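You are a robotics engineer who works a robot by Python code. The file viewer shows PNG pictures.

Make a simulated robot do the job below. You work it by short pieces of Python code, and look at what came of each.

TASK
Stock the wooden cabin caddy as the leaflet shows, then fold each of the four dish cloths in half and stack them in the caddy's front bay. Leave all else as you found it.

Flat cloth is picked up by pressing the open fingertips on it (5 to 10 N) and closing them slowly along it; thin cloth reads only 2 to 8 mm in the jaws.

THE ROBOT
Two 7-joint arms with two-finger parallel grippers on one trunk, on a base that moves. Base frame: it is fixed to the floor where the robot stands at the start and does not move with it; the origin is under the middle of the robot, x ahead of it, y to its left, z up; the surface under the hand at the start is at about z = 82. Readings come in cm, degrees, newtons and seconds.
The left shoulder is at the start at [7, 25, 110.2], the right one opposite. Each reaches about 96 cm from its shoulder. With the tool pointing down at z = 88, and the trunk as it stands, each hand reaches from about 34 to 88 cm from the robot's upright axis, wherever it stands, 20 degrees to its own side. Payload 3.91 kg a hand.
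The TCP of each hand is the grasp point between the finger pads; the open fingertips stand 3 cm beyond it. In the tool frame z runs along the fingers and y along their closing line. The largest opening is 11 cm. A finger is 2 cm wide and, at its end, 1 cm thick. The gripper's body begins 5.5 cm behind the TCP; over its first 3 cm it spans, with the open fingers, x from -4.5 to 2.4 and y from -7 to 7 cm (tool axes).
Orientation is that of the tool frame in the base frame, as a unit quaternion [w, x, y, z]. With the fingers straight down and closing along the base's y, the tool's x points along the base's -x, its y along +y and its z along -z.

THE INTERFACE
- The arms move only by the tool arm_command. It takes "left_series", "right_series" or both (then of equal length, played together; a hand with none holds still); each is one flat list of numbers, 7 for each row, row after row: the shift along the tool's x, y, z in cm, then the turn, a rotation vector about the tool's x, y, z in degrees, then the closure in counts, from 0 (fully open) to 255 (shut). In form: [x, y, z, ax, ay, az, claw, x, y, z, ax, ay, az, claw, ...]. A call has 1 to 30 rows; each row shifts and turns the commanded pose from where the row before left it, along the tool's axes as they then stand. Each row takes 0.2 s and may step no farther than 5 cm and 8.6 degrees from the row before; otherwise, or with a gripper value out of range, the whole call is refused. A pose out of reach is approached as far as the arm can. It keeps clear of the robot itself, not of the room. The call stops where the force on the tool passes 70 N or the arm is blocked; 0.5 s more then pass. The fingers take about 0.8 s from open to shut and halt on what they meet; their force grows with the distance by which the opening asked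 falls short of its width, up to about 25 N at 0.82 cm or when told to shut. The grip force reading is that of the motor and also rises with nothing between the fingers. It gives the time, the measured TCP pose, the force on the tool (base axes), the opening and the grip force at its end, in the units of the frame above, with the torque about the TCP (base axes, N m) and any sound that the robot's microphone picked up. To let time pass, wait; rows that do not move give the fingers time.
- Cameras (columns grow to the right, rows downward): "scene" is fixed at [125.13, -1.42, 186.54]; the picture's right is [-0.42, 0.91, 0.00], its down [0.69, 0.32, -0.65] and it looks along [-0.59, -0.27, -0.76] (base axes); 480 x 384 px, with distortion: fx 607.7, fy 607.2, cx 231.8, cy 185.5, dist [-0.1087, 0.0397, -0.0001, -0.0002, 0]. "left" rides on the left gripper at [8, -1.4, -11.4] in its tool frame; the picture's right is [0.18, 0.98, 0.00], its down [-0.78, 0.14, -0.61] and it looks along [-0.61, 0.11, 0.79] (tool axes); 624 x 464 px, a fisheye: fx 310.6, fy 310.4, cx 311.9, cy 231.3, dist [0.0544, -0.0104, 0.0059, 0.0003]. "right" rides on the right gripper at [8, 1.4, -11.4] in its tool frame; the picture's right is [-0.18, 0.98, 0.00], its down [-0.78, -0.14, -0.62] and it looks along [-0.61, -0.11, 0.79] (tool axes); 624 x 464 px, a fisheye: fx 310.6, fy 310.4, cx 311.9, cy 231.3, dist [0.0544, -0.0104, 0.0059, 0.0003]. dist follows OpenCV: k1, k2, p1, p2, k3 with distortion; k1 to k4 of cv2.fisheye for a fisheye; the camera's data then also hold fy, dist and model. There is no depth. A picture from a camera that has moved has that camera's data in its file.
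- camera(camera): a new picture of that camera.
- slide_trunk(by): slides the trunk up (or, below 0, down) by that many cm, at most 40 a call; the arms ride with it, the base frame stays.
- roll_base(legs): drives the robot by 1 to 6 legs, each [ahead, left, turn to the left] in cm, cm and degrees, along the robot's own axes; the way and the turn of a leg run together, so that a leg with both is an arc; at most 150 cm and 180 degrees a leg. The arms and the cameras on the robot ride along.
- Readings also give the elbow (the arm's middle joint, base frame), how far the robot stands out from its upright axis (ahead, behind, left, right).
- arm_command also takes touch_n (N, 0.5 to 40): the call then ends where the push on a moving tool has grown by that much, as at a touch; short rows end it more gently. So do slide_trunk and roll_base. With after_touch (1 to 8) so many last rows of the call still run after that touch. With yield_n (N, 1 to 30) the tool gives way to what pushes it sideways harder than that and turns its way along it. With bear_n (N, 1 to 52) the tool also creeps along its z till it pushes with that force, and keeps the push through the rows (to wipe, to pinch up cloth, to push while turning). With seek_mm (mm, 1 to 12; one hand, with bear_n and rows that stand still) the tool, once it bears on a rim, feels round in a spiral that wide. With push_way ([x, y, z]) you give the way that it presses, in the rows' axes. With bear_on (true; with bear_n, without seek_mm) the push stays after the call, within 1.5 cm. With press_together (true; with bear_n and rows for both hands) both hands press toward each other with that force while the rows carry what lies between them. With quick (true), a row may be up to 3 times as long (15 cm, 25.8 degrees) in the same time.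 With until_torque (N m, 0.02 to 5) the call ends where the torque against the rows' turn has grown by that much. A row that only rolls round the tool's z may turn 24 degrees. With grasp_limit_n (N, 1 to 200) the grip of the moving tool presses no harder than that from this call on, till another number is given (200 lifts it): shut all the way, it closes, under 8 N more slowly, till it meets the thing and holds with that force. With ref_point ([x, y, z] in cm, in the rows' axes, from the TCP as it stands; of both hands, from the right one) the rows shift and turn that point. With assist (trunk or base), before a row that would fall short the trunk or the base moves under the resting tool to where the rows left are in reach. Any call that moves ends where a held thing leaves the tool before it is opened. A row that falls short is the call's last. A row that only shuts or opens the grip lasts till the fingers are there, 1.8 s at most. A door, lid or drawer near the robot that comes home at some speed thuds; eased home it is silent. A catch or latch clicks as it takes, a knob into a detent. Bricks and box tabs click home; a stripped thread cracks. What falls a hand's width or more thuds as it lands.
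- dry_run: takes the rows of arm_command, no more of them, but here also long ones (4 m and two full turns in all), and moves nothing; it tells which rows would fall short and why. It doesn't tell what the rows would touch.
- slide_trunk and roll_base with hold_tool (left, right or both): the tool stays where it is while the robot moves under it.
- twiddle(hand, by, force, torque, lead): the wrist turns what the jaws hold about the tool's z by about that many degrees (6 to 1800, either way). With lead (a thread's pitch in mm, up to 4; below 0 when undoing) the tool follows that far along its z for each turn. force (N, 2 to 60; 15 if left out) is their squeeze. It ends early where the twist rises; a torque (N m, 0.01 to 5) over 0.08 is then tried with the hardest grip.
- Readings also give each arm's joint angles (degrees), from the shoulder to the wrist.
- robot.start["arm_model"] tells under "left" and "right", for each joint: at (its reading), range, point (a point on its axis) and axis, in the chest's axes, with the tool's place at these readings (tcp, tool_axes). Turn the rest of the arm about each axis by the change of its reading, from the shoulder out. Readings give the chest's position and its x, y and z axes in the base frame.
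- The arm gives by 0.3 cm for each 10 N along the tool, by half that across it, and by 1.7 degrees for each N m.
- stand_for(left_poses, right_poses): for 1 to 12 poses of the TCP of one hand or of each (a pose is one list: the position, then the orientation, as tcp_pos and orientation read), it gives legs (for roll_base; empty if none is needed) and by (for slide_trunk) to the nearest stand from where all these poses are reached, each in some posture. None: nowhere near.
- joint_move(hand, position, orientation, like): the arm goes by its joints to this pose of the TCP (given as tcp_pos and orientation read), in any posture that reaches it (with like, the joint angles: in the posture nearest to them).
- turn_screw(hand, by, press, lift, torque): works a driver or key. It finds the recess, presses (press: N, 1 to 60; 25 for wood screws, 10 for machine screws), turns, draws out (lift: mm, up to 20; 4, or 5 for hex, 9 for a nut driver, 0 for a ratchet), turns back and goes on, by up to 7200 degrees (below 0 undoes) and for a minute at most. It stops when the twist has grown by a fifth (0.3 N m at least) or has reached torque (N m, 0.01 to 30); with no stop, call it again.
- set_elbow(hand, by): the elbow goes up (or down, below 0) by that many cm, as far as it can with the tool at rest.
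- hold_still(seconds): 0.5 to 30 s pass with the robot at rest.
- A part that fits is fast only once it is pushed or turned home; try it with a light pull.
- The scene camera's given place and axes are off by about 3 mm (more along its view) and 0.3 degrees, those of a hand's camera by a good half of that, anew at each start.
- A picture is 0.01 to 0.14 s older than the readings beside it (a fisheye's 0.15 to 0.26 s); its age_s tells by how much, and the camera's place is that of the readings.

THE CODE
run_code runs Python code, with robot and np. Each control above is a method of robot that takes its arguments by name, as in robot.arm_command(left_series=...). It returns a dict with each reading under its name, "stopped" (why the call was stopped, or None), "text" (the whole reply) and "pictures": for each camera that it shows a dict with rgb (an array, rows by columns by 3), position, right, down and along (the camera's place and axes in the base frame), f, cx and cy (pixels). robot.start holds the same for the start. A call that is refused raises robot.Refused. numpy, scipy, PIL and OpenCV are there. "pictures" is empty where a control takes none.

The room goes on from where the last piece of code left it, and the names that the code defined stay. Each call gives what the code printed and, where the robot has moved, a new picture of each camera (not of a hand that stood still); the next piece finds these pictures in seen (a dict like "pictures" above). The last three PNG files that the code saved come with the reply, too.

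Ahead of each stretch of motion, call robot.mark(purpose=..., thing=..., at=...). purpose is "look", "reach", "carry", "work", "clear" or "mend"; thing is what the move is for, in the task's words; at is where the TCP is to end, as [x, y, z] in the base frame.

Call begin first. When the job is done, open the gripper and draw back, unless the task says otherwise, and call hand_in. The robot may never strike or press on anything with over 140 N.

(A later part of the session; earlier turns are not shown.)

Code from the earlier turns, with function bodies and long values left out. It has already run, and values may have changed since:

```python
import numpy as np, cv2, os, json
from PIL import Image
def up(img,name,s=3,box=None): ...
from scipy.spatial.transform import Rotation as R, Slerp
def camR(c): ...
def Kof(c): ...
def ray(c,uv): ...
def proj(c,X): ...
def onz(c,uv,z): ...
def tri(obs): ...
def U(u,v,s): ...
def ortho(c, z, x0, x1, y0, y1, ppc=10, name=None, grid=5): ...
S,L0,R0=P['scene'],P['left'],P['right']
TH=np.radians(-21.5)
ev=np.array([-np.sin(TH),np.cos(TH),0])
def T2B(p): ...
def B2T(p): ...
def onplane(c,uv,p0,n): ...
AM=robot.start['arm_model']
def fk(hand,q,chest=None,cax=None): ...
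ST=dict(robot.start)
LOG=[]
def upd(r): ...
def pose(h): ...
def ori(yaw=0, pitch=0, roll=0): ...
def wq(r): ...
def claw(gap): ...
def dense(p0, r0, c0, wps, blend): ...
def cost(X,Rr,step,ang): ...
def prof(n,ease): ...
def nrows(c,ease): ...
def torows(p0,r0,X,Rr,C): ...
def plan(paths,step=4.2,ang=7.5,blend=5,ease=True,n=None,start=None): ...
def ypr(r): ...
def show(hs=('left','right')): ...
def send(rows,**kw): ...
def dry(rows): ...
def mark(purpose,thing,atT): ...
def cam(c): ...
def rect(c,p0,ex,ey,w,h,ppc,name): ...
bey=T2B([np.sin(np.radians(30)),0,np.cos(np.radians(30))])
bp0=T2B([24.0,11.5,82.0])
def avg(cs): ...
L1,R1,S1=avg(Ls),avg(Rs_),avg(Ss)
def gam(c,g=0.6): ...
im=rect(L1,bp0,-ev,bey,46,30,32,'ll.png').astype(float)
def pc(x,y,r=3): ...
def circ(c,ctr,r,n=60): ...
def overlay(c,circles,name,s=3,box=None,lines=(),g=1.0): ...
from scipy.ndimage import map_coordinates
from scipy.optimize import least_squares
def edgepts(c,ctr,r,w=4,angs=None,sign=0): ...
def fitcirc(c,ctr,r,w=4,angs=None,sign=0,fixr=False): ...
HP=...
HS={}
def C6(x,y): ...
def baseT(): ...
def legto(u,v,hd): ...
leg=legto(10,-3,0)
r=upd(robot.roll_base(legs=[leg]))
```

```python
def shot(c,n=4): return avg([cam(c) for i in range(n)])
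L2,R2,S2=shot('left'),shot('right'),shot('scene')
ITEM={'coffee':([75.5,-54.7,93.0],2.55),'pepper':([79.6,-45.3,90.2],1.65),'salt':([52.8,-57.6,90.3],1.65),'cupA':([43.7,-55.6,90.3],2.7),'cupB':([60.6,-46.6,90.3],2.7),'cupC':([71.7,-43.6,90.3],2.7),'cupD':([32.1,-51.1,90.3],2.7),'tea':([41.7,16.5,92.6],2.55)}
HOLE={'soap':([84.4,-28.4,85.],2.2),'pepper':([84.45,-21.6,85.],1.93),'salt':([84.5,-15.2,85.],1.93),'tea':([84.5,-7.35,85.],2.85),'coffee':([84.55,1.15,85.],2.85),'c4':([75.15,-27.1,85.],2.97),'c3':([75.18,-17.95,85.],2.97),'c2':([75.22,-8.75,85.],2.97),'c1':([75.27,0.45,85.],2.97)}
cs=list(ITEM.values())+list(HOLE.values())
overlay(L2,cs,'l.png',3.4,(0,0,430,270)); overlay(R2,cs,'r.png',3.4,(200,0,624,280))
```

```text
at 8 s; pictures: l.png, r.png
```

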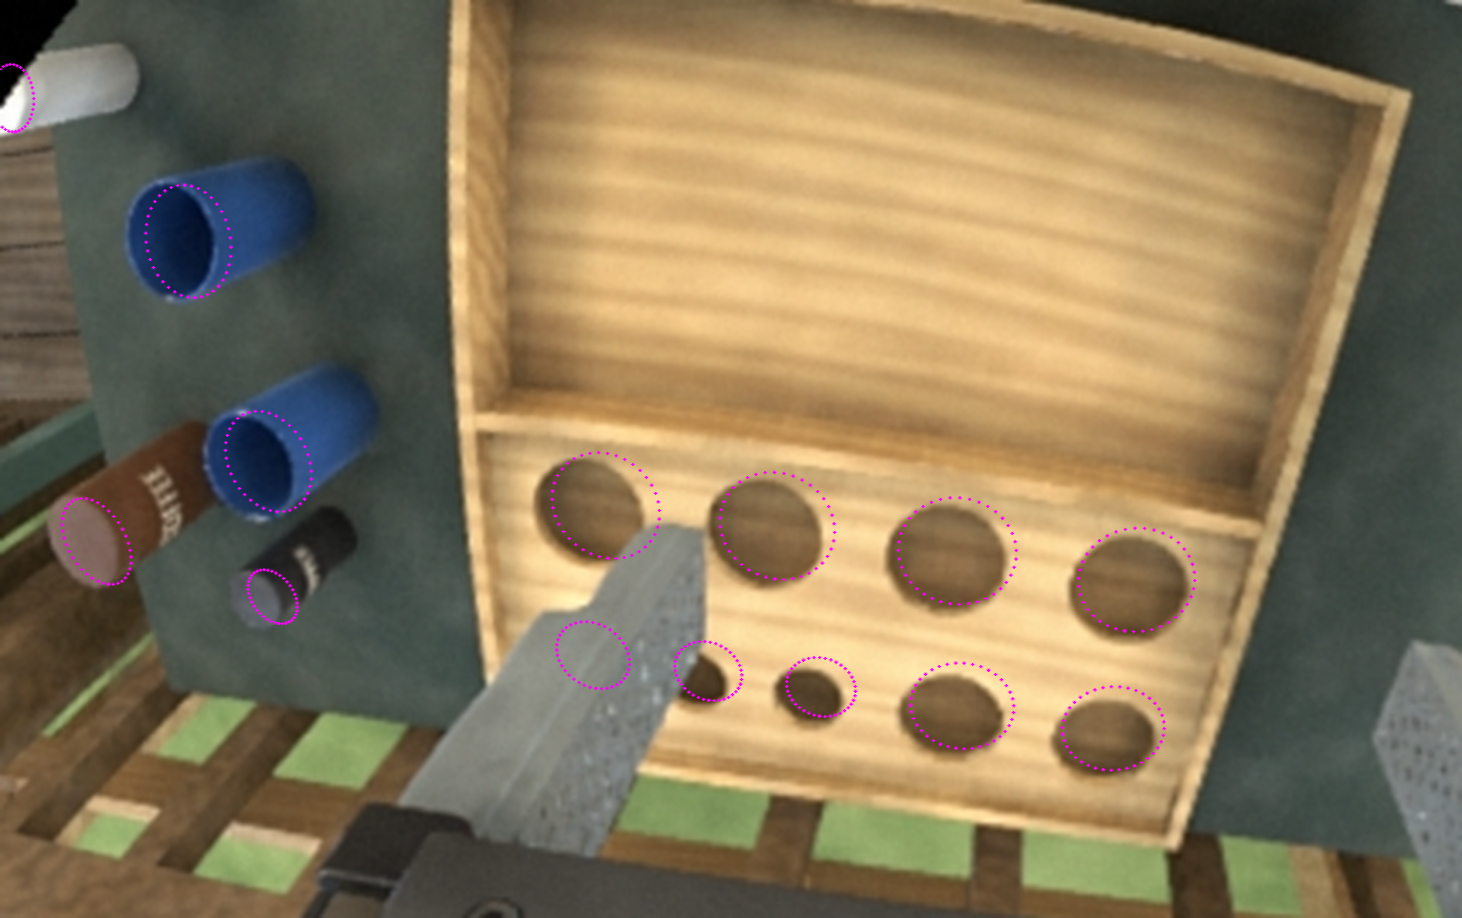

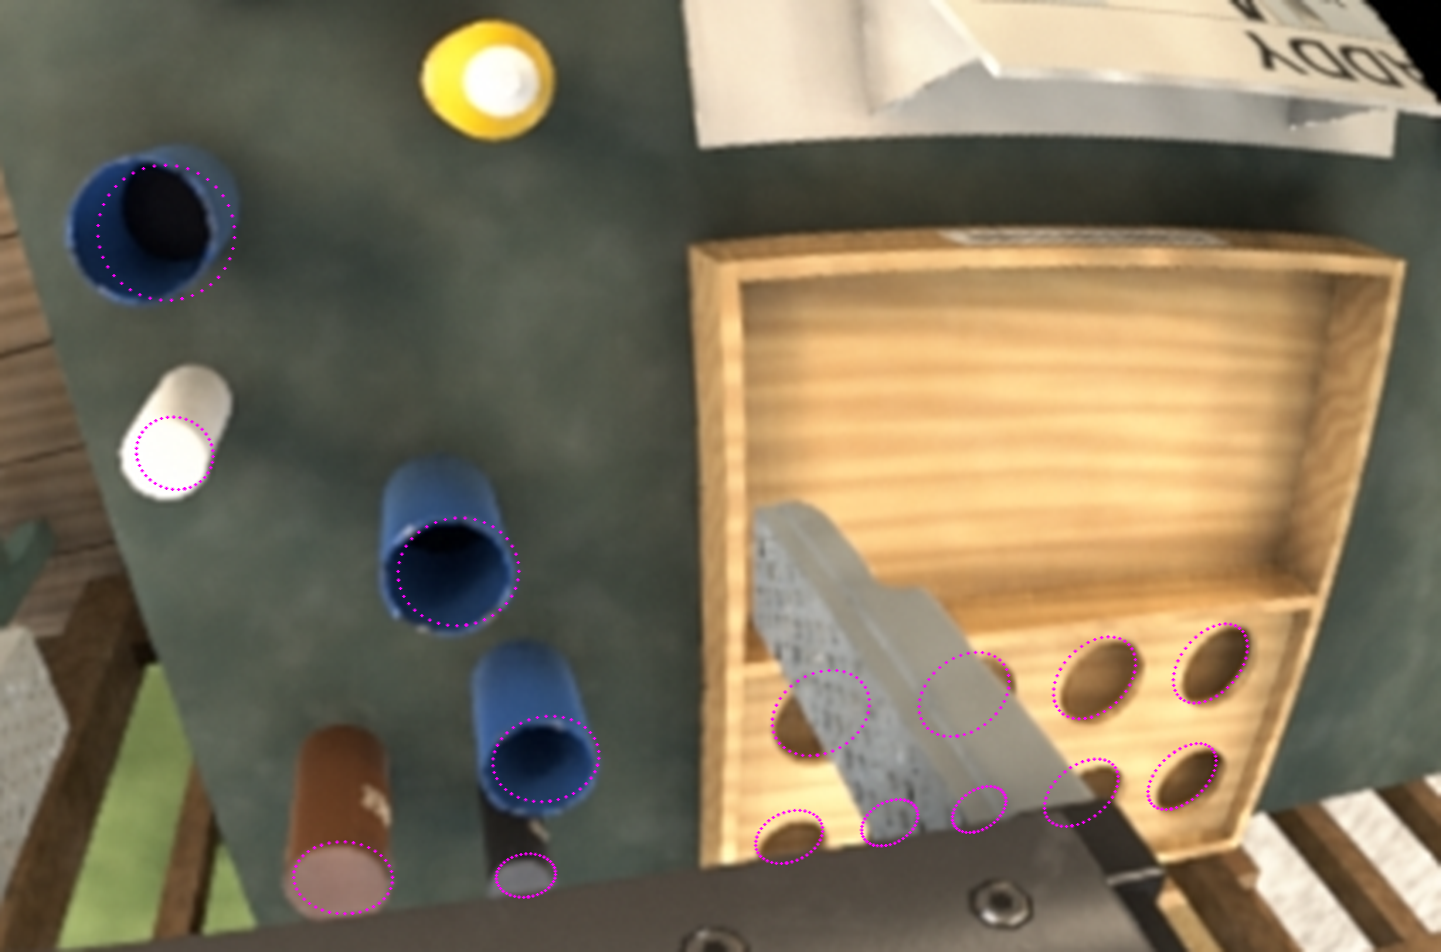

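```python
def Cc(x,y,s,ox=0,oy=0): return [ox+(x+.5)/s-.5,oy+(y+.5)/s-.5]
SHOT={'S':('scene',S1),'L0':('left',L0),'L1':('left',L1),'L2':('left',L2),'R0':('right',R0),'R1':('right',R1),'R2':('right',R2)}
OBS=[]
def ob(s,d,sig=0.6):
    for k,uv in d.items(): OBS.append((s,k,np.array(uv,float),sig))
ob('S',{'cupA':C6(833,190),'cupB':C6(644,485),'cupC':C6(455,666),'cupD':C6(1109,122),'coffee':C6(196,522),'pepper':C6(255,747),'salt':C6(632,270),'soap':C6(1101,197),'tea':U(1232,647,3),
 'NL':U(1028,681,3),'NR':C6(1095,583),'FR':Cc(36,380,6,60,160),'FL':Cc(800,1172,6,60,160),'eL':U(1098,703,3),'eR':C6(1194,624),'white1':U(1274,1039,3),'red1':U(1299,996,3)},0.4)
ob('S',{'h_'+k:Cc(*p,6,60,160) for k,p in {'soap':(260,395),'pepper':(377,514),'salt':(494,629),'tea':(645,781),'coffee':(819,955),'c4':(492,273),'c3':(656,424),'c2':(833,587),'c1':(1023,761)}.items()},0.3)
ob('L2',{k:Cc(*p,3.4) for k,p in {'cupB':(172,240),'cupC':(249,466),'coffee':(84,543),'pepper':(257,599),'h_c4':(589,507),'h_c3':(765,530),'h_c2':(946,556),'h_c1':(1128,586),'h_salt':(810,695),'h_tea':(951,712),'h_coffee':(1104,736),'NL':(1411,92),'FL':(1181,850)}.items()})
ob('L2',{'white1':[525,114],'red1':[531,94]},1.0)
ob('R2',{k:Cc(*p,3.4,200,0) for k,p in {'cupA':(140,229),'salt':(164,459),'cupB':(447,578),'cupC':(538,769),'coffee':(339,882),'soap':(512,80),'NR':(691,247),'NL':(1405,261),'FL':(1243,848),'eR':(701,148),'eL':(1392,157),'h_c2':(1097,680),'h_c1':(1216,666),'h_coffee':(1187,779)}.items()})
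ob('R1',{k:Cc(*p,4) for k,p in {'cupD':(763,462),'cupA':(644,760),'soap':(1003,832),'eR':(1284,768)}.items()})
ob('R0',{k:U(*p,2) for k,p in {'NL':(1156,344),'NR':(519,153),'eL':(1172,260),'eR':(560,62),'white1':(1243,453),'salt':(57,218),'cupB':(236,367),'coffee':(163,563)}.items()},1.0)
ob('L0',{k:U(*p,2) for k,p in {'NL':(468,142),'eL':(563,88),'tea':(736,137),'white1':(778,441),'red1':(805,404),'h_c3':(41,351),'h_c2':(136,400),'h_salt':(70,454),'h_tea':(146,492)}.items()},1.0)
ob('L1',{'tea':[311,243]},1.0)
def adj(c,dp_w,dr_w,dp_c=np.zeros(3),dr_c=np.zeros(3)):
    M=camR(c); M2=R.from_rotvec(np.radians(dr_w)).as_matrix()@M@R.from_rotvec(np.radians(dr_c)).as_matrix()
    o=dict(c); o['position']=c['position']+dp_w+M@dp_c; o['right'],o['down'],o['along']=M2.T; return o
def BA(verbose=True):
    feats=sorted({o[1] for o in OBS}); hs=[s for s in SHOT if s!='S']
    X0=[]
    for f in feats:
        o=[(SHOT[s][1],uv) for s,k,uv,_ in OBS if k==f]
        X0.append(tri(o)[0] if len(o)>1 else onz(o[0][0],o[0][1],85)[0])
    nf=len(feats)
    def unpack(x):
        X=dict(zip(feats,x[:3*nf].reshape(-1,3))); y=x[3*nf:].reshape(-1,6)
        mount={'scene':y[0],'left':y[1],'right':y[2]}; sh=dict(zip(hs,y[3:])); sh['S']=np.zeros(6)
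        C={s:adj(c,sh[s][:3],sh[s][3:],mount[n][:3],mount[n][3:]) for s,(n,c) in SHOT.items()}
        return X,mount,sh,C
    def res(x):
        X,mount,sh,C=unpack(x); r=[]
        for s in SHOT:
            o=[q for q in OBS if q[0]==s]
            if o: r.append(((proj(C[s],[X[q[1]] for q in o])-np.array([q[2] for q in o]))/np.array([q[3] for q in o])[:,None]).ravel())
        r.append(mount['scene']/np.array([.3,.3,.5,.3,.3,.3])); r.append(mount['left']/.17); r.append(mount['right']/.17)
        for s in hs: r.append(sh[s]/np.array([.25,.25,.25,.25,.25,.25]))
        hz=np.array([X[f][2] for f in feats if f.startswith('h_')]); r.append((hz-hz.mean())/0.02)
        for g in (['NL','NR','FL','FR'],['cupA','cupB','cupC','cupD'],['eL','eR'],['white1','red1']):
            z=np.array([X[f][2] for f in g if f in X]); r.append((z-z.mean())/0.05)
        return np.concatenate(r)
    s=least_squares(res,np.r_[np.ravel(X0),np.zeros(6*(3+len(hs)))],loss='soft_l1')
    X,mount,sh,C=unpack(s.x)
    if verbose:
        print('rms',np.sqrt(np.mean(s.fun**2)))
        for k,v in mount.items(): print(k,v)
        for k,v in sh.items(): print(k,B2T(v[:3]),v[3:])
        for k,v in X.items(): print(k,B2T(v))
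    return {k:B2T(v) for k,v in X.items()},mount,sh,C
FX,MOUNT,SH,CC=BA()
```

```text
rms 1.1660332515517537
scene [ 0.03 -0.24 -0.17  0.25 -0.08 -0.06]
left [-0.01 -0.02  0.01  0.21  0.08 -0.05]
right [ 0.06 -0.01  0.04  0.12 -0.12  0.13]
L0 [ 0.03 -0.06  0.11] [0.11 0.16 0.06]
L1 [-0.1  -0.03 -0.08] [-0.    0.1   0.01]
L2 [ 0.08  0.04 -0.07] [-0.06  0.1   0.11]
R0 [ 0.07 -0.04 -0.06] [-0.    0.09 -0.04]
R1 [-0.2  -0.    0.13] [ 0.04  0.07 -0.2 ]
R2 [ 0.23  0.14 -0.15] [-0.01  0.08 -0.12]
S [0. 0. 0.] [0. 0. 0.]
FL [90.08  6.41 87.21]
FR [ 89.97 -33.63  87.16]
NL [49.21  6.4  87.15]
NR [ 48.76 -33.75  87.14]
coffee [ 75.31 -54.91  93.36]
cupA [ 43.31 -56.11  90.96]
cupB [ 60.38 -47.    90.95]
cupC [ 71.58 -44.04  90.96]
cupD [ 31.89 -51.42  90.98]
eL [44.21  9.31 82.63]
eR [ 44.56 -32.68  82.65]
h_c1 [75.04  0.03 85.59]
h_c2 [74.99 -9.19 85.58]
h_c3 [ 74.95 -18.38  85.59]
h_c4 [ 74.89 -27.61  85.58]
h_coffee [84.37  0.72 85.58]
h_pepper [ 84.24 -22.03  85.59]
h_salt [ 84.27 -15.61  85.59]
h_soap [ 84.17 -28.88  85.59]
h_tea [84.29 -7.78 85.58]
pepper [ 79.34 -45.71  90.84]
red1 [52.92 32.7  82.51]
salt [ 52.7  -57.75  90.94]
soap [ 40.24 -42.25  96.64]
tea [41.43 16.16 93.02]
white1 [56.49 33.28 82.5 ]
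at 8 s; pictures: none, as the robot has not moved
```

```python
def tz(r): return B2T(r.apply([0,0,1.]))
oC=ori(-60,15); gC=np.array([75.3,-54.9,91.0]); pC=gC-tz(oC)*9
oT=ori(180,20); gT=np.array([41.45,16.15,90.7]); pT=gT-tz(oT)*9
paths={'right':[([70,-51,110],ori(-48,12),claw(9)),(pC,oC,claw(8.5))],
       'left':[([56,8,118],ori(85,6),claw(10)),([49,16,109],ori(160,18),claw(8.5)),(pT,oT,claw(8.5))]}
rows=plan(paths,ang=8.2); d=dry(rows); print(d.keys())
```

```text
24 rows: every row is in reach
dict_keys(['stopped', 'text', 'every row is in reach', 'pictures'])
at 8 s; pictures: scene
```

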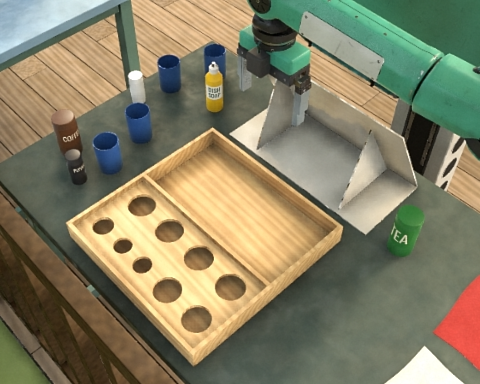

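```python
mark('reach','coffee and tea',pC)
send(rows); show()
def mc(name,c): return adj(c,np.zeros(3),np.zeros(3),MOUNT[name][:3],MOUNT[name][3:])
def look(name,n=3): return mc(name,shot(name,n))
R3,L3=look('right'),look('left')
for k in ITEM: ITEM[k]=(FX[k].copy(),ITEM[k][1])
for k in HOLE: HOLE[k]=(FX['h_'+k].copy(),HOLE[k][1])
cs=list(ITEM.values())+list(HOLE.values())
overlay(R3,cs+[([75.31,-54.91,82.3],2.55)],'r.png',2.3); overlay(L3,[ITEM['tea'],([41.43,16.16,82.3],2.55)],'l.png',2.3)
```

```text
left T [44.56 16.27 99.19] ypr [179.87  19.86  -0.2 ] gap 8.61 gF 0.1 F [ 0.67 -0.06  0.  ] elb [ 44.59  50.76 129.29] q [98.0, 48.1, -116.1, 131.4, -79.2, 75.0, 77.3]
right T [ 74.1 -52.8  99.8] ypr [-59.63  14.9   -0.26] gap 8.5 gF 0.1 F [-0.28 -0.11  0.  ] elb [ 42.84 -54.51 141.5 ] q [-55.7, 137.3, 18.0, 87.4, 105.8, -47.4, 88.2]
t 13.6 base T [10.2 -3. ] head 0.1 chest z 126.22 stopped None
at 14 s; pictures: scene, right, left, r.png, l.png
```

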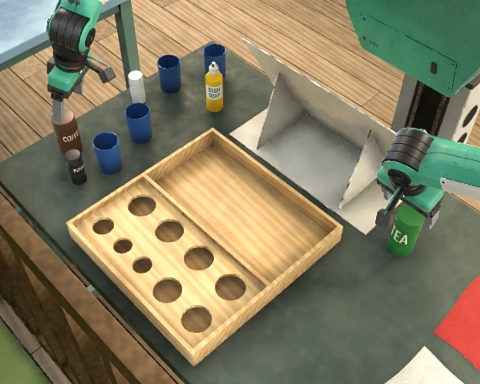

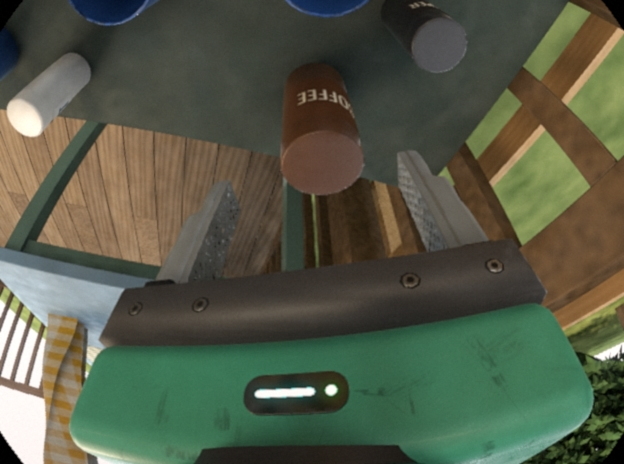

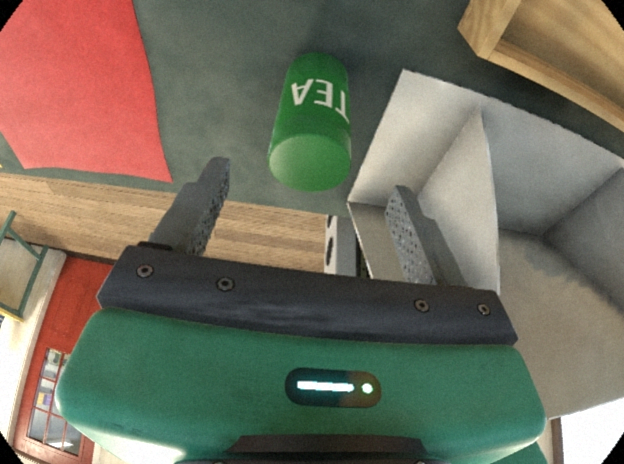

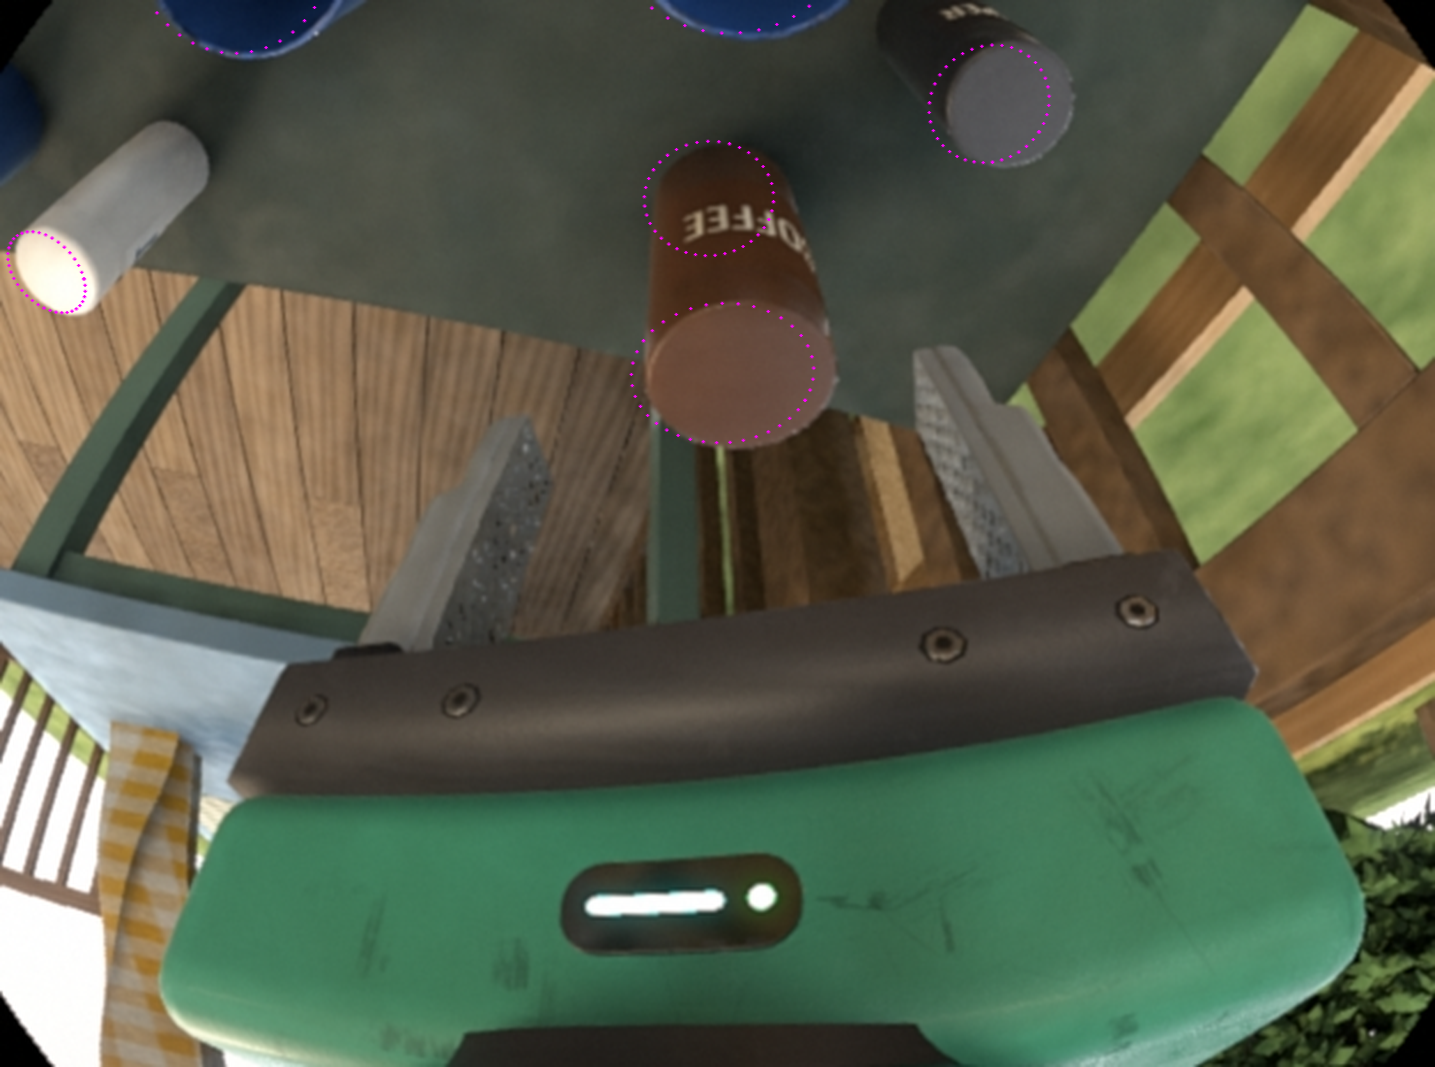

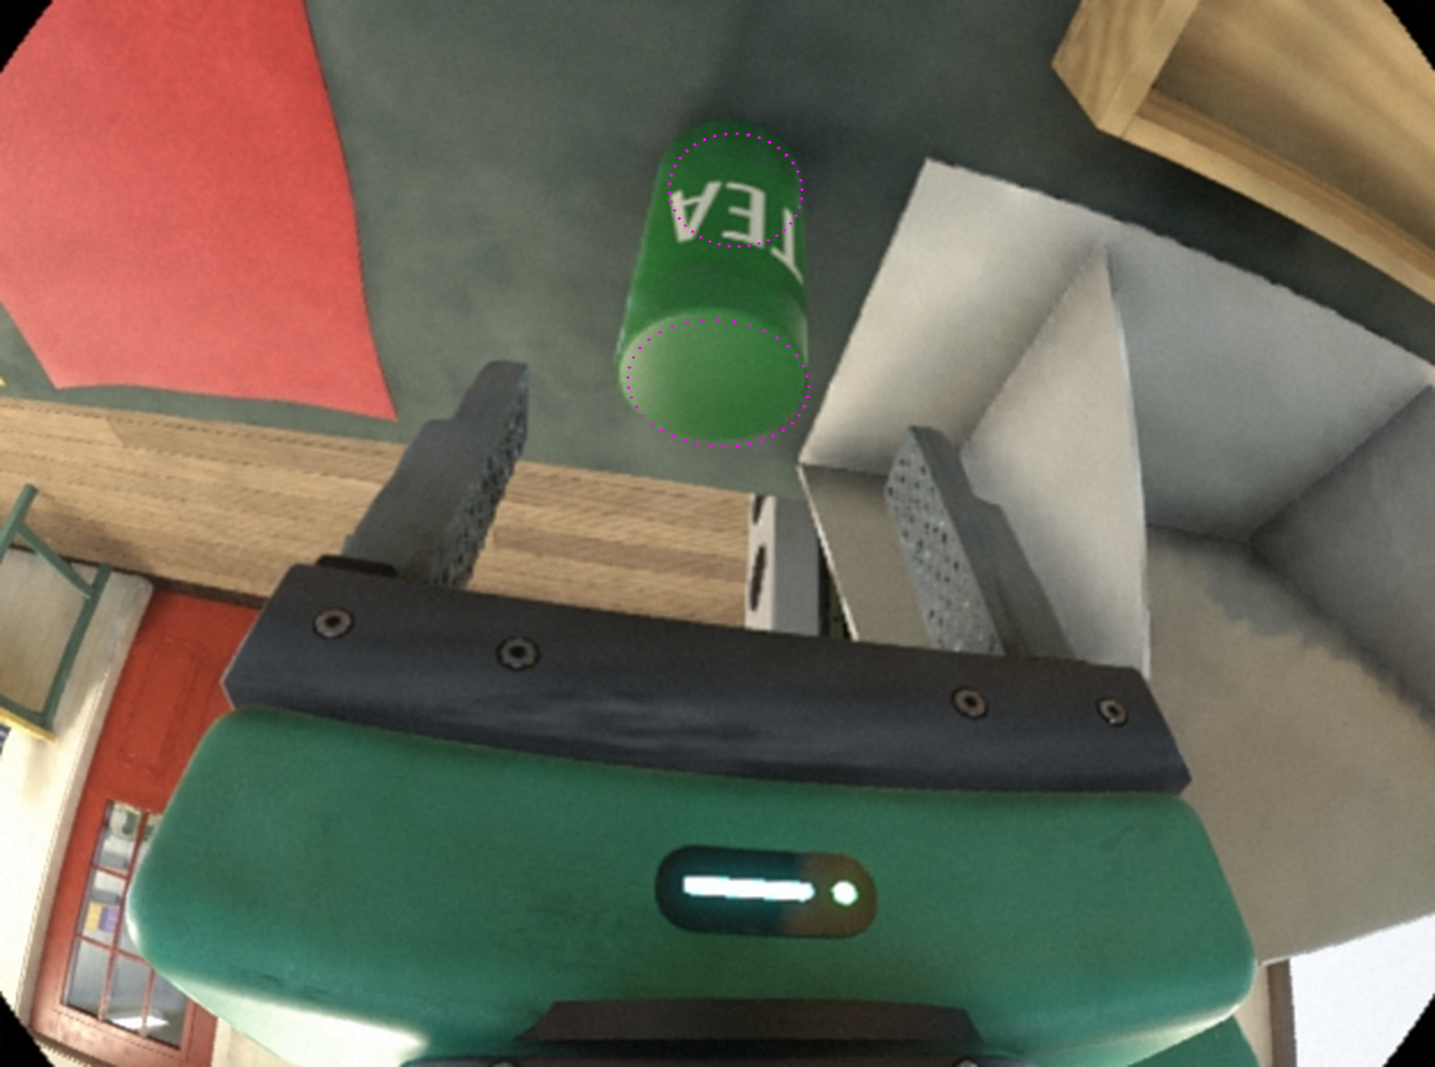

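```python
def fitbox(c,box,s,z,r=None,ox=0,oy=0,z_free=False):
    # box: x0,x1,y0,y1 of the ellipse in an enlarged picture
    b=np.array([Cc(box[0],box[2],s,ox,oy),Cc(box[1],box[3],s,ox,oy)]); c0=B2T(onz(c,b.mean(0),z))[0]
    def f(p):
        zz=p[2] if z_free else z; rr=r if z_free else p[2]
        q=circ(c,[p[0],p[1],zz],rr,200); return np.r_[q.min(0)-b[0],q.max(0)-b[1]]
    o=least_squares(f,[c0[0],c0[1],z if z_free else (r or 2.5)]); return o.x,np.round(o.fun,1)
print('coffee',fitbox(R3,(648,836,303,448),2.3,93.36), fitcirc(R3,[75.75,-54.7,93.36],2.6,w=3))
print('pepper',fitbox(R3,(946,1074,45,167),2.3,90.9))
print('salt',fitbox(R3,(15,97,228,316),2.3,90.9))
print('tea',fitbox(L3,(619,807,309,441),2.3,93.02), fitcirc(L3,[41.6,16.35,93.02],2.6,w=3))
print('tea base near pt',B2T(onz(L3,U(728,122,2.3),82.3)),'coffee base near pt',B2T(onz(R3,U(725,143,2.3),82.3)))
ob_new={'R3':('right',shot('right')),'L3':('left',shot('left'))}
SHOT.update(ob_new)
ob('R3',{'coffee':proj(R3,T2B(np.r_[fitbox(R3,(648,836,303,448),2.3,93.36)[0][:2],93.36]))[0],'pepper':U(1010,106,2.3),'salt':U(56,272,2.3)})
ob('L3',{'tea':proj(L3,T2B(np.r_[fitbox(L3,(619,807,309,441),2.3,93.02)[0][:2],93.02]))[0],'eL':U(927,159,2.3),'NL':U(1098,127,2.3)})
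FX,MOUNT,SH,CC=BA()
```

```text
coffee (array([ 75.89, -54.84,   2.66]), array([-0.2,  0.2,  0.2, -0.2])) (array([ 75.86, -54.84,  93.36]), np.float64(2.7175606619089168), 0.019088869149612275)
pepper (array([ 79.89, -45.5 ,   1.76]), array([ 0.5, -0.5, -0.5,  0.5]))
salt (array([ 53.11, -57.75,   1.76]), array([-0.3,  0.3,  0.3, -0.3]))
tea (array([41.68, 16.33,  2.62]), array([ 0.1, -0.2, -0.1,  0.2])) (array([41.71, 16.33, 93.02]), np.float64(2.590698191035151), 0.03558936450936123)
tea base near pt [[44.33 16.95 82.3 ]] coffee base near pt [[ 75.06 -52.4   82.3 ]]
rms 1.1428533740295181
scene [ 0.02 -0.25 -0.48  0.18 -0.13 -0.1 ]
left [ 0.01  0.03  0.06  0.08  0.09 -0.04]
right [ 0.01  0.02  0.08  0.07 -0.13  0.11]
L0 [ 0.07 -0.04  0.1 ] [0.09 0.14 0.08]
L1 [-0.07 -0.03 -0.07] [-0.01  0.08  0.  ]
L2 [ 0.1   0.04 -0.03] [-0.06  0.11  0.18]
R0 [ 0.14  0.02 -0.05] [-0.    0.02 -0.  ]
R1 [-0.15  0.02  0.13] [ 0.04  0.05 -0.16]
R2 [ 0.33  0.18 -0.11] [ 0.01  0.04 -0.09]
R3 [-0.19 -0.07 -0.08] [ 0.03  0.05 -0.09]
L3 [-0.08 -0.06 -0.05] [-0.03  0.14 -0.02]
S [0. 0. 0.] [0. 0. 0.]
FL [90.31  6.52 87.22]
FR [ 90.24 -33.56  87.17]
NL [49.35  6.45 87.15]
NR [ 48.97 -33.71  87.14]
coffee [ 75.6  -54.92  93.37]
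cupA [ 43.51 -56.14  90.92]
cupB [ 60.62 -46.99  90.91]
cupC [ 71.84 -44.03  90.93]
cupD [ 32.07 -51.44  90.94]
eL [44.43  9.44 82.54]
eR [ 44.77 -32.66  82.57]
h_c1 [75.25  0.12 85.59]
h_c2 [75.21 -9.11 85.59]
h_c3 [ 75.19 -18.31  85.59]
h_c4 [ 75.13 -27.55  85.59]
h_coffee [84.6   0.83 85.59]
h_pepper [ 84.49 -21.95  85.59]
h_salt [ 84.51 -15.53  85.59]
h_soap [ 84.43 -28.82  85.59]
h_tea [84.53 -7.69 85.59]
pepper [ 79.58 -45.62  90.85]
red1 [53.07 32.82 82.52]
salt [ 52.93 -57.78  90.87]
soap [ 40.42 -42.25  96.6 ]
tea [41.57 16.23 93.12]
white1 [56.65 33.42 82.5 ]
at 14 s; pictures: none, as the robot has not moved
```

```python
gC=np.array([75.85,-54.84,91.0]); gT=np.array([41.68,16.33,90.7])
mark('reach','coffee and tea',gC)
rows=plan({'right':[(gC-tz(oC)*5.5,oC,claw(8)),(gC,oC,claw(7.5))],'left':[(gT-tz(oT)*5.5,oT,claw(8)),(gT,oT,claw(7.5))]},step=2.2)
for h in rows: rows[h]+= [[0,0,0,0,0,0,255.]]
send(rows,grasp_limit_n=20); show()
R4,L4=look('right'),look('left')
overlay(R4,[([75.85,-54.84,93.36],2.66)],'r.png',2.3); overlay(L4,[([41.68,16.33,93.02],2.62)],'l.png',2.3)
```

```text
left T [41.74 16.3  90.73] ypr [-179.84   20.5     0.11] gap 7.49 gF 0.1 F [ 0.48 -0.13  0.2 ] elb [ 45.65  49.79 124.5 ] q [88.6, 46.2, -122.3, 130.1, -91.5, 67.5, 80.5]
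right T [ 75.78 -54.78  91.54] ypr [-60.26  14.92   0.15] gap 7.7 gF 0.1 F [ 0.11 -0.28 -0.5 ] elb [ 48.57 -49.65 138.1 ] q [-66.0, 146.5, 8.3, 78.1, 121.1, -33.2, 80.6]
t 15.3 base T [10.2 -3. ] head 0.1 chest z 126.26 stopped None
at 15 s; pictures: scene, right, left, r.png, l.png
```

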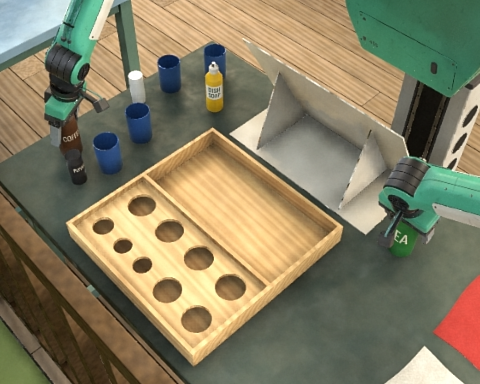

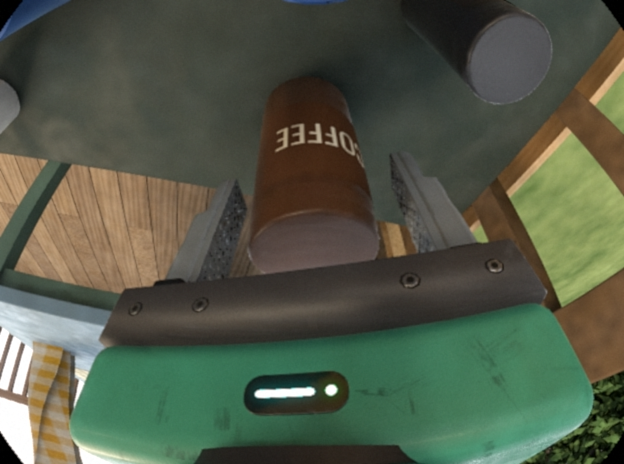

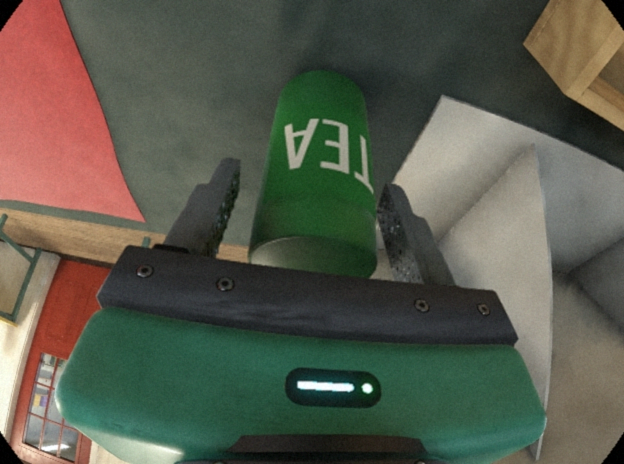

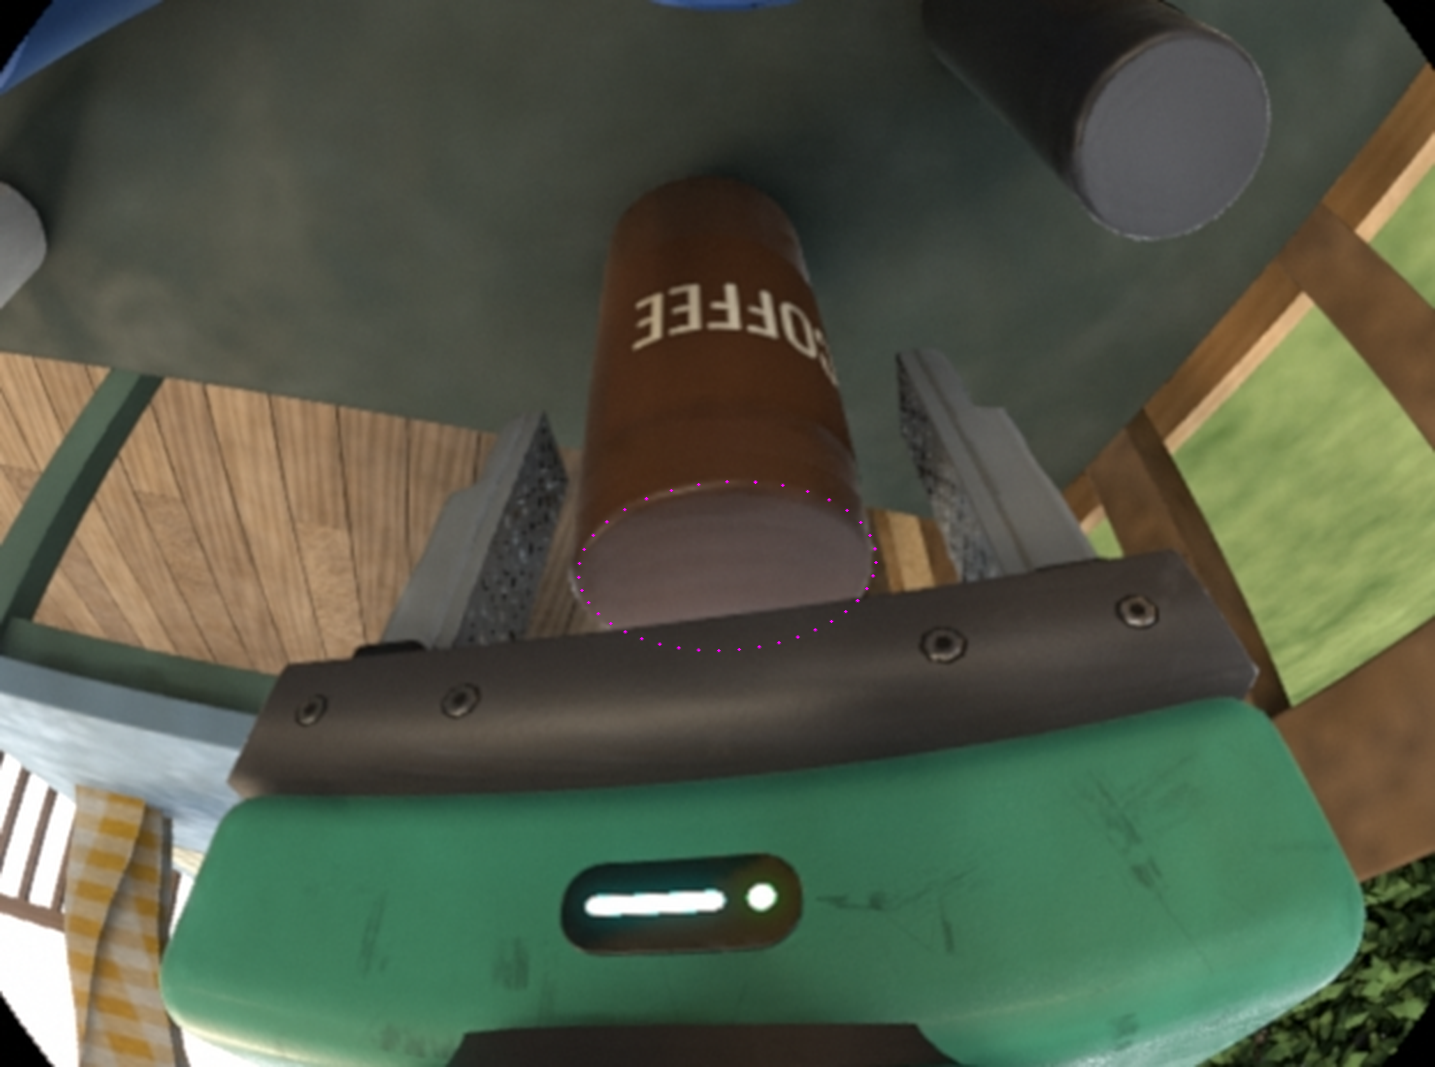

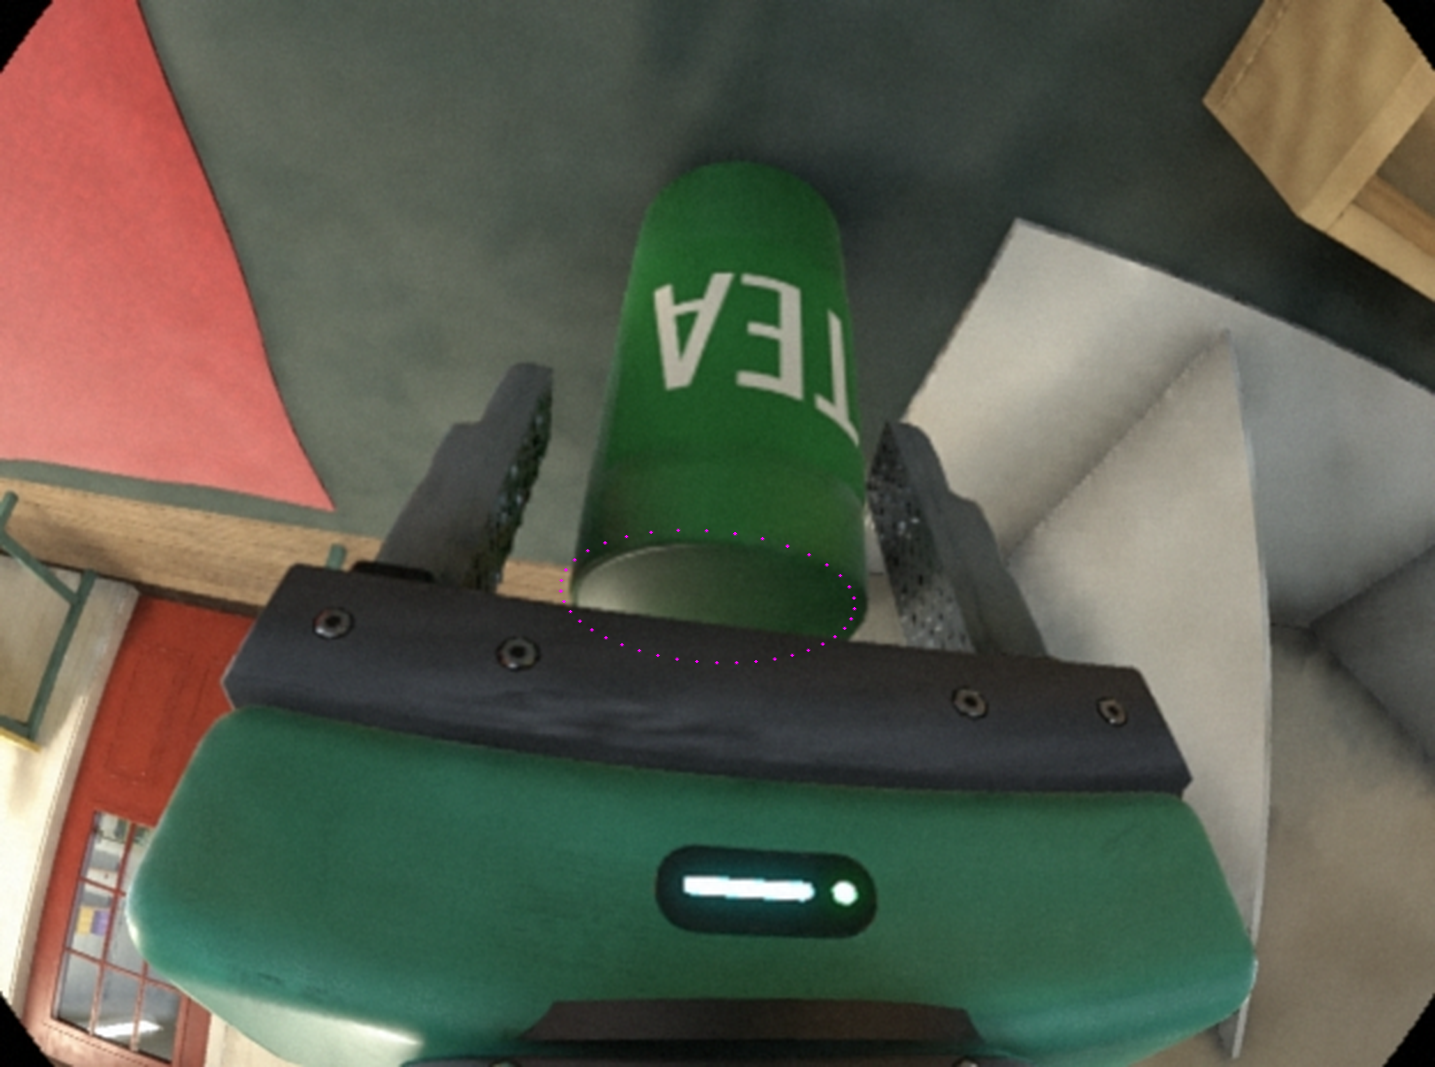

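```python
print(LOG[-1])
def fkT(h,q):
    pts,Rt=fk(h,q,ST['chest position'],ST['chest axes']); return B2T(pts),R.from_matrix(Rt)
def ik(h,pT_,r,q0,elb=None,w=0.02):
    rg=np.array(AM[h]['range'])
    def f(q):
        pts,Rt=fkT(h,q); e=[pts[-1]-pT_,np.degrees((Rt.inv()*r).as_rotvec())*0.5,(q-np.array(q0))*w*0.1]
        if elb is not None: e.append([(pts[3,2]-elb)*0.05])
        return np.concatenate(e)
    s=least_squares(f,np.clip(q0,rg[:,0]+.01,rg[:,1]-.01),bounds=(rg[:,0],rg[:,1]))
    return s.x,float(np.linalg.norm(s.fun[:6])),fkT(h,s.x)[0]
qn=[95,30,95,90,80,-80,40]
for nm,p,o in [('coffee hole',[84.6,0.8,92.3],ori(15,15)),('over',[84.6,0.8,99],ori(15,15)),('salt',[52.9,-57.8,89.5],ori(0,0)),('salt hole',[84.5,-15.5,90.3],ori(0,0)),('pepper',[79.6,-45.6,89.5],ori(-60,0)),('soap',[40.4,-42.2,91],ori(-130,0)),('cupD',[32,-51.4,89.5],ori(0,0)),('c1',[75.2,0.1,90.3],ori(0,0)),('mid',[52,-55,112],ori(-30,15))]:
    for e in (120,130):
        q,err,pts=ik('right',np.array(p),o,qn,elb=e); print(nm,e,q.round(0),round(err,2),'elb',pts[3])
```

```text
t: 15.3
left_tcp_pos: [44.81, -0.13, 90.73]
left_orientation: [-0.032, 0.967, -0.182, -0.175]
left_ft_force: [0.4, -0.3, 0.2]
left_ft_torque: [0.04, 0.05, 0.0]
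left_finger_gap: 7.49
left_gripper_force: 0.1
left_joint angles: [88.6, 46.2, -122.3, 130.1, -91.5, 67.5, 80.5]
left_elbow: [60.72, 29.59, 124.5]
right_tcp_pos: [50.43, -78.74, 91.54]
right_orientation: [0.099, 0.649, 0.75, -0.084]
right_ft_force: [0.0, -0.3, -0.5]
right_ft_torque: [0.02, -0.01, 0.0]
right_finger_gap: 7.7
right_gripper_force: 0.1
right_joint angles: [-66.0, 146.5, 8.3, 78.1, 121.1, -33.2, 80.6]
right_elbow: [26.99, -64.0, 138.1]
right hand out of reach, approached as far as the arm can: row 6 (row 6: joint 1, 2 at its end (1 is at the shoulder); short by 0.5 cm and 0.0 degrees)
left joints allow a turn about the tool's z of: [250.0, -90.0]
right joints allow a turn about the tool's z of: [90.0, -250.0]
trunk travel left (down, up): [-69.7, 24.3]
robot x, y, heading: [8.39, -6.53, -21.4]
stands out: [71.0, 29.0, 61.0, 56.0]
chest position: [8.56, -6.68, 126.26]
chest axes: [[0.932, -0.3624, -0.0037], [0.3624, 0.932, 0.0006], [0.0032, -0.0019, 1.0]]
coffee hole 120 [ 84. -23. 147.  16.  39.  62. 172.] 7.58 elb [ 53.94 -13.09 120.38]
coffee hole 130 [ 84. -23. 147.  16.  39.  62. 172.] 7.58 elb [ 53.94 -13.09 120.4 ]
over 120 [ 89. -23. 147.  15.  40.  69. 172.] 8.53 elb [ 54.34 -13.08 124.02]
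over 130 [ 89. -23. 147.  16.  40.  69. 172.] 8.53 elb [ 54.34 -13.08 124.04]
salt 120 [ 83. -10. 110. 105. 103.  72.  81.] 0.0 elb [ 56.51 -22.94 120.51]
salt 130 [ 98.  -2. 126. 105.  92.  54.  78.] 0.0 elb [ 57.03 -28.23 130.43]
salt hole 120 [ 96. -23. 147.  49.  44.  58. 172.] 1.29 elb [ 54.36 -13.08 128.26]
salt hole 130 [ 96. -23. 147.  49.  44.  58. 172.] 1.29 elb [ 54.36 -13.08 128.28]
pepper 120 [ 89. -15. 118.  75.  90.  62. 172.] 5.0 elb [ 56.3  -19.36 124.94]
pepper 130 [ 90. -14. 118.  75.  90.  61. 172.] 5.0 elb [ 56.33 -19.46 125.18]
soap 120 [  41.  -23.   77.  132.  -49. -115.   34.] 5.79 elb [ 41.94 -13.96  98.06]
soap 130 [  41.  -23.   77.  132.  -50. -115.   34.] 5.79 elb [ 42.08 -13.96  98.18]
cupD 120 [ 83.  -4. 123. 135. 120.  73.  42.] 0.0 elb [ 56.79 -26.61 120.46]
cupD 130 [ 98.   7. 132. 135. 118.  55.  32.] 0.0 elb [ 56.51 -34.31 130.39]
c1 120 [ 86. -23. 147.  30.  49.  72. 172.] 13.47 elb [ 54.17 -13.09 122.04]
c1 130 [ 86. -23. 147.  30.  49.  72. 172.] 13.47 elb [ 54.17 -13.09 122.05]
mid 120 [ 81. -17.  75. 125. 105. 101. 108.] 0.0 elb [ 55.49 -17.65 120.59]
mid 130 [ 96. -19.  89. 125.  98.  86. 105.] 0.0 elb [ 55.3  -16.27 130.47]
at 15 s; pictures: none, as the robot has not moved
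```

```python
qn=[95,30,-95,90,100,-80,40]
for nm,p,o in [('coffee hole',[84.6,0.8,92.3],ori(15,15)),('over',[84.6,0.8,99],ori(15,15)),('salt',[52.9,-57.8,89.5],ori(0,0)),('salt hole',[84.5,-15.5,90.3],ori(0,0)),('pepper',[79.6,-45.6,89.5],ori(-60,0)),('soap',[40.4,-42.2,91],ori(-130,0)),('cupD',[32,-51.4,89.5],ori(0,0)),('c1',[75.2,0.1,90.3],ori(0,0)),('mid',[52,-55,112],ori(-30,15))]:
    for e in (120,130):
        q,err,pts=ik('right',np.array(p),o,qn,elb=e); print(nm,e,q.round(0),round(err,2),'elb',pts[3])
def trace(qa,qb,h='right'):
    pa=fkT(h,qa)[0][-1]; pb=fkT(h,qb)[0][-1]; out=[]
    for s in np.linspace(0,1,21):
        pts,Rt=fkT(h,np.array(qa)*(1-s)+np.array(qb)*s); p=pts[-1]; d=pb-pa; t=np.clip((p-pa)@d/max(d@d,1e-6),0,1)
        out.append(np.r_[p,np.linalg.norm(p-pa-t*d),np.degrees(np.arccos(-tz(Rt)[2])),pts[3,2]])
    return np.array(out)
qa,err,pts=ik('right',np.array([52,-58,110]),ori(-40,15),ST['right_joint angles']); print(qa.round(0),err,pts[3])
for e in (118,126,134):
    qb,err,pts=ik('right',np.array([62,-45,110]),ori(-20,15),qn,elb=e); t=trace(qa,qb); print(qb.round(0),err,'max dev',t[:,3].max(),'min z',t[:,2].min(),'tilt',t[:,4].max())
print(t)
```

```text
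coffee hole 120 [  82.    3. -102.   55.   80.  -64.   42.] 0.0 elb [ 56.75 -27.88 120.04]
coffee hole 130 [  96.   -5. -136.   55.  116.  -46.   39.] 0.0 elb [ 56.79 -22.66 129.32]
over 120 [ 81.   5. -88.  59.  72. -75.  41.] 0.0 elb [ 56.74 -29.3  120.18]
over 130 [  96.    1. -119.   59.  101.  -58.   42.] 0.0 elb [ 57.08 -26.94 129.76]
salt 120 [ 38.  87. -63. 105.  80. -66.  20.] 0.01 elb [ 20.58 -67.68 123.66]
salt 130 [ 117.   85. -147.  105.   84.  -60.   21.] 0.01 elb [ 22.33 -67.58 126.99]
salt hole 120 [  81.   15. -103.   54.   92.  -73.   39.] 0.0 elb [ 55.81 -36.37 120.  ]
salt hole 130 [  96.    6. -142.   54.  132.  -56.   32.] 0.0 elb [ 57.05 -30.64 129.06]
pepper 120 [ 78.  46. -98.  65.  89. -72.  79.] 0.0 elb [ 45.75 -55.24 120.07]
pepper 130 [  98.   38. -141.   65.  120.  -54.   74.] 0.0 elb [ 49.59 -51.19 129.5 ]
soap 120 [ 116.   99. -147.  137.   66.  -70.  172.] 2.2 elb [ 13.76 -67.6  122.71]
soap 130 [ 116.   98. -147.  137.   66.  -70.  172.] 2.2 elb [ 13.81 -67.61 122.74]
cupD 120 [ 104.  121. -135.  135.   60.  -73.   22.] 0.0 elb [ -1.16 -62.95 120.32]
cupD 130 [  69.  111. -113.  135.   62.  -56.   32.] 0.0 elb [  5.55 -66.01 129.94]
c1 120 [  82.    6. -104.   67.   88.  -73.   62.] 0.0 elb [ 56.67 -30.15 120.01]
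c1 130 [  97.   -2. -132.   67.  117.  -55.   57.] 0.0 elb [ 57.01 -25.02 129.57]
mid 120 [ 144.  100. -132.  125.   77.  -96.   56.] 0.0 elb [ 15.15 -67.51 121.  ]
mid 130 [ 64.  99. -60. 125.  83. -84.  58.] 0.0 elb [ 13.94 -67.68 129.1 ]
[-11. 144. -30. 122. 116. -26.  55.] 0.0011321496581862182 [ 24.91 -52.37 157.03]
[ 51.  71. -40. 118.  72. -98.  58.] 0.0016396488769620998 max dev 4.866201710612275 min z 105.3397060129173 tilt 15.000054133412727
[ 88.  77. -85. 118.  78. -86.  62.] 0.0006593952248413132 max dev 7.16139115383505 min z 103.23583801970766 tilt 15.000054133412727
[ 129.   73. -132.  118.   84.  -74.   63.] 0.0015871775575541543 max dev 11.691520300326994 min z 99.32290502345265 tilt 21.187725211282036
[[ 52.   -58.   110.     0.    15.   157.03]
 [ 50.02 -60.33 110.61   3.11  15.39 156.08]
 [ 48.12 -62.02 110.51   5.61  15.37 154.51]
 [ 46.46 -63.08 109.82   7.52  15.15 152.4 ]
 [ 45.18 -63.54 108.66   8.89  14.99 149.86]
 [ 44.36 -63.42 107.18   9.79  15.11 147.  ]
 [ 44.03 -62.79 105.56  10.31  15.62 143.93]
 [ 44.19 -61.71 103.92  10.57  16.53 140.78]
 [ 44.8  -60.26 102.42  10.69  17.72 137.68]
 [ 45.79 -58.52 101.14  10.83  18.97 134.75]
 [ 47.08 -56.58 100.18  11.08  20.08 132.09]
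 [ 48.59 -54.55  99.56  11.49  20.87 129.81]
 [ 50.22 -52.51  99.32  11.69  21.19 128.  ]
 [ 51.9  -50.55  99.46  11.51  20.92 126.72]
 [ 53.59 -48.77  99.96  10.95  20.02 126.01]
 [ 55.24 -47.23 100.8   10.03  18.5  125.89]
 [ 56.82 -46.01 101.98   8.75  16.49 126.38]
 [ 58.3  -45.14 103.48   7.11  14.33 127.44]
 [ 59.68 -44.67 105.31   5.12  12.68 129.04]
 [ 60.92 -44.63 107.47   2.75  12.65 131.11]
 [ 62.   -45.   110.     0.    15.   133.58]]
at 15 s; pictures: none, as the robot has not moved
```

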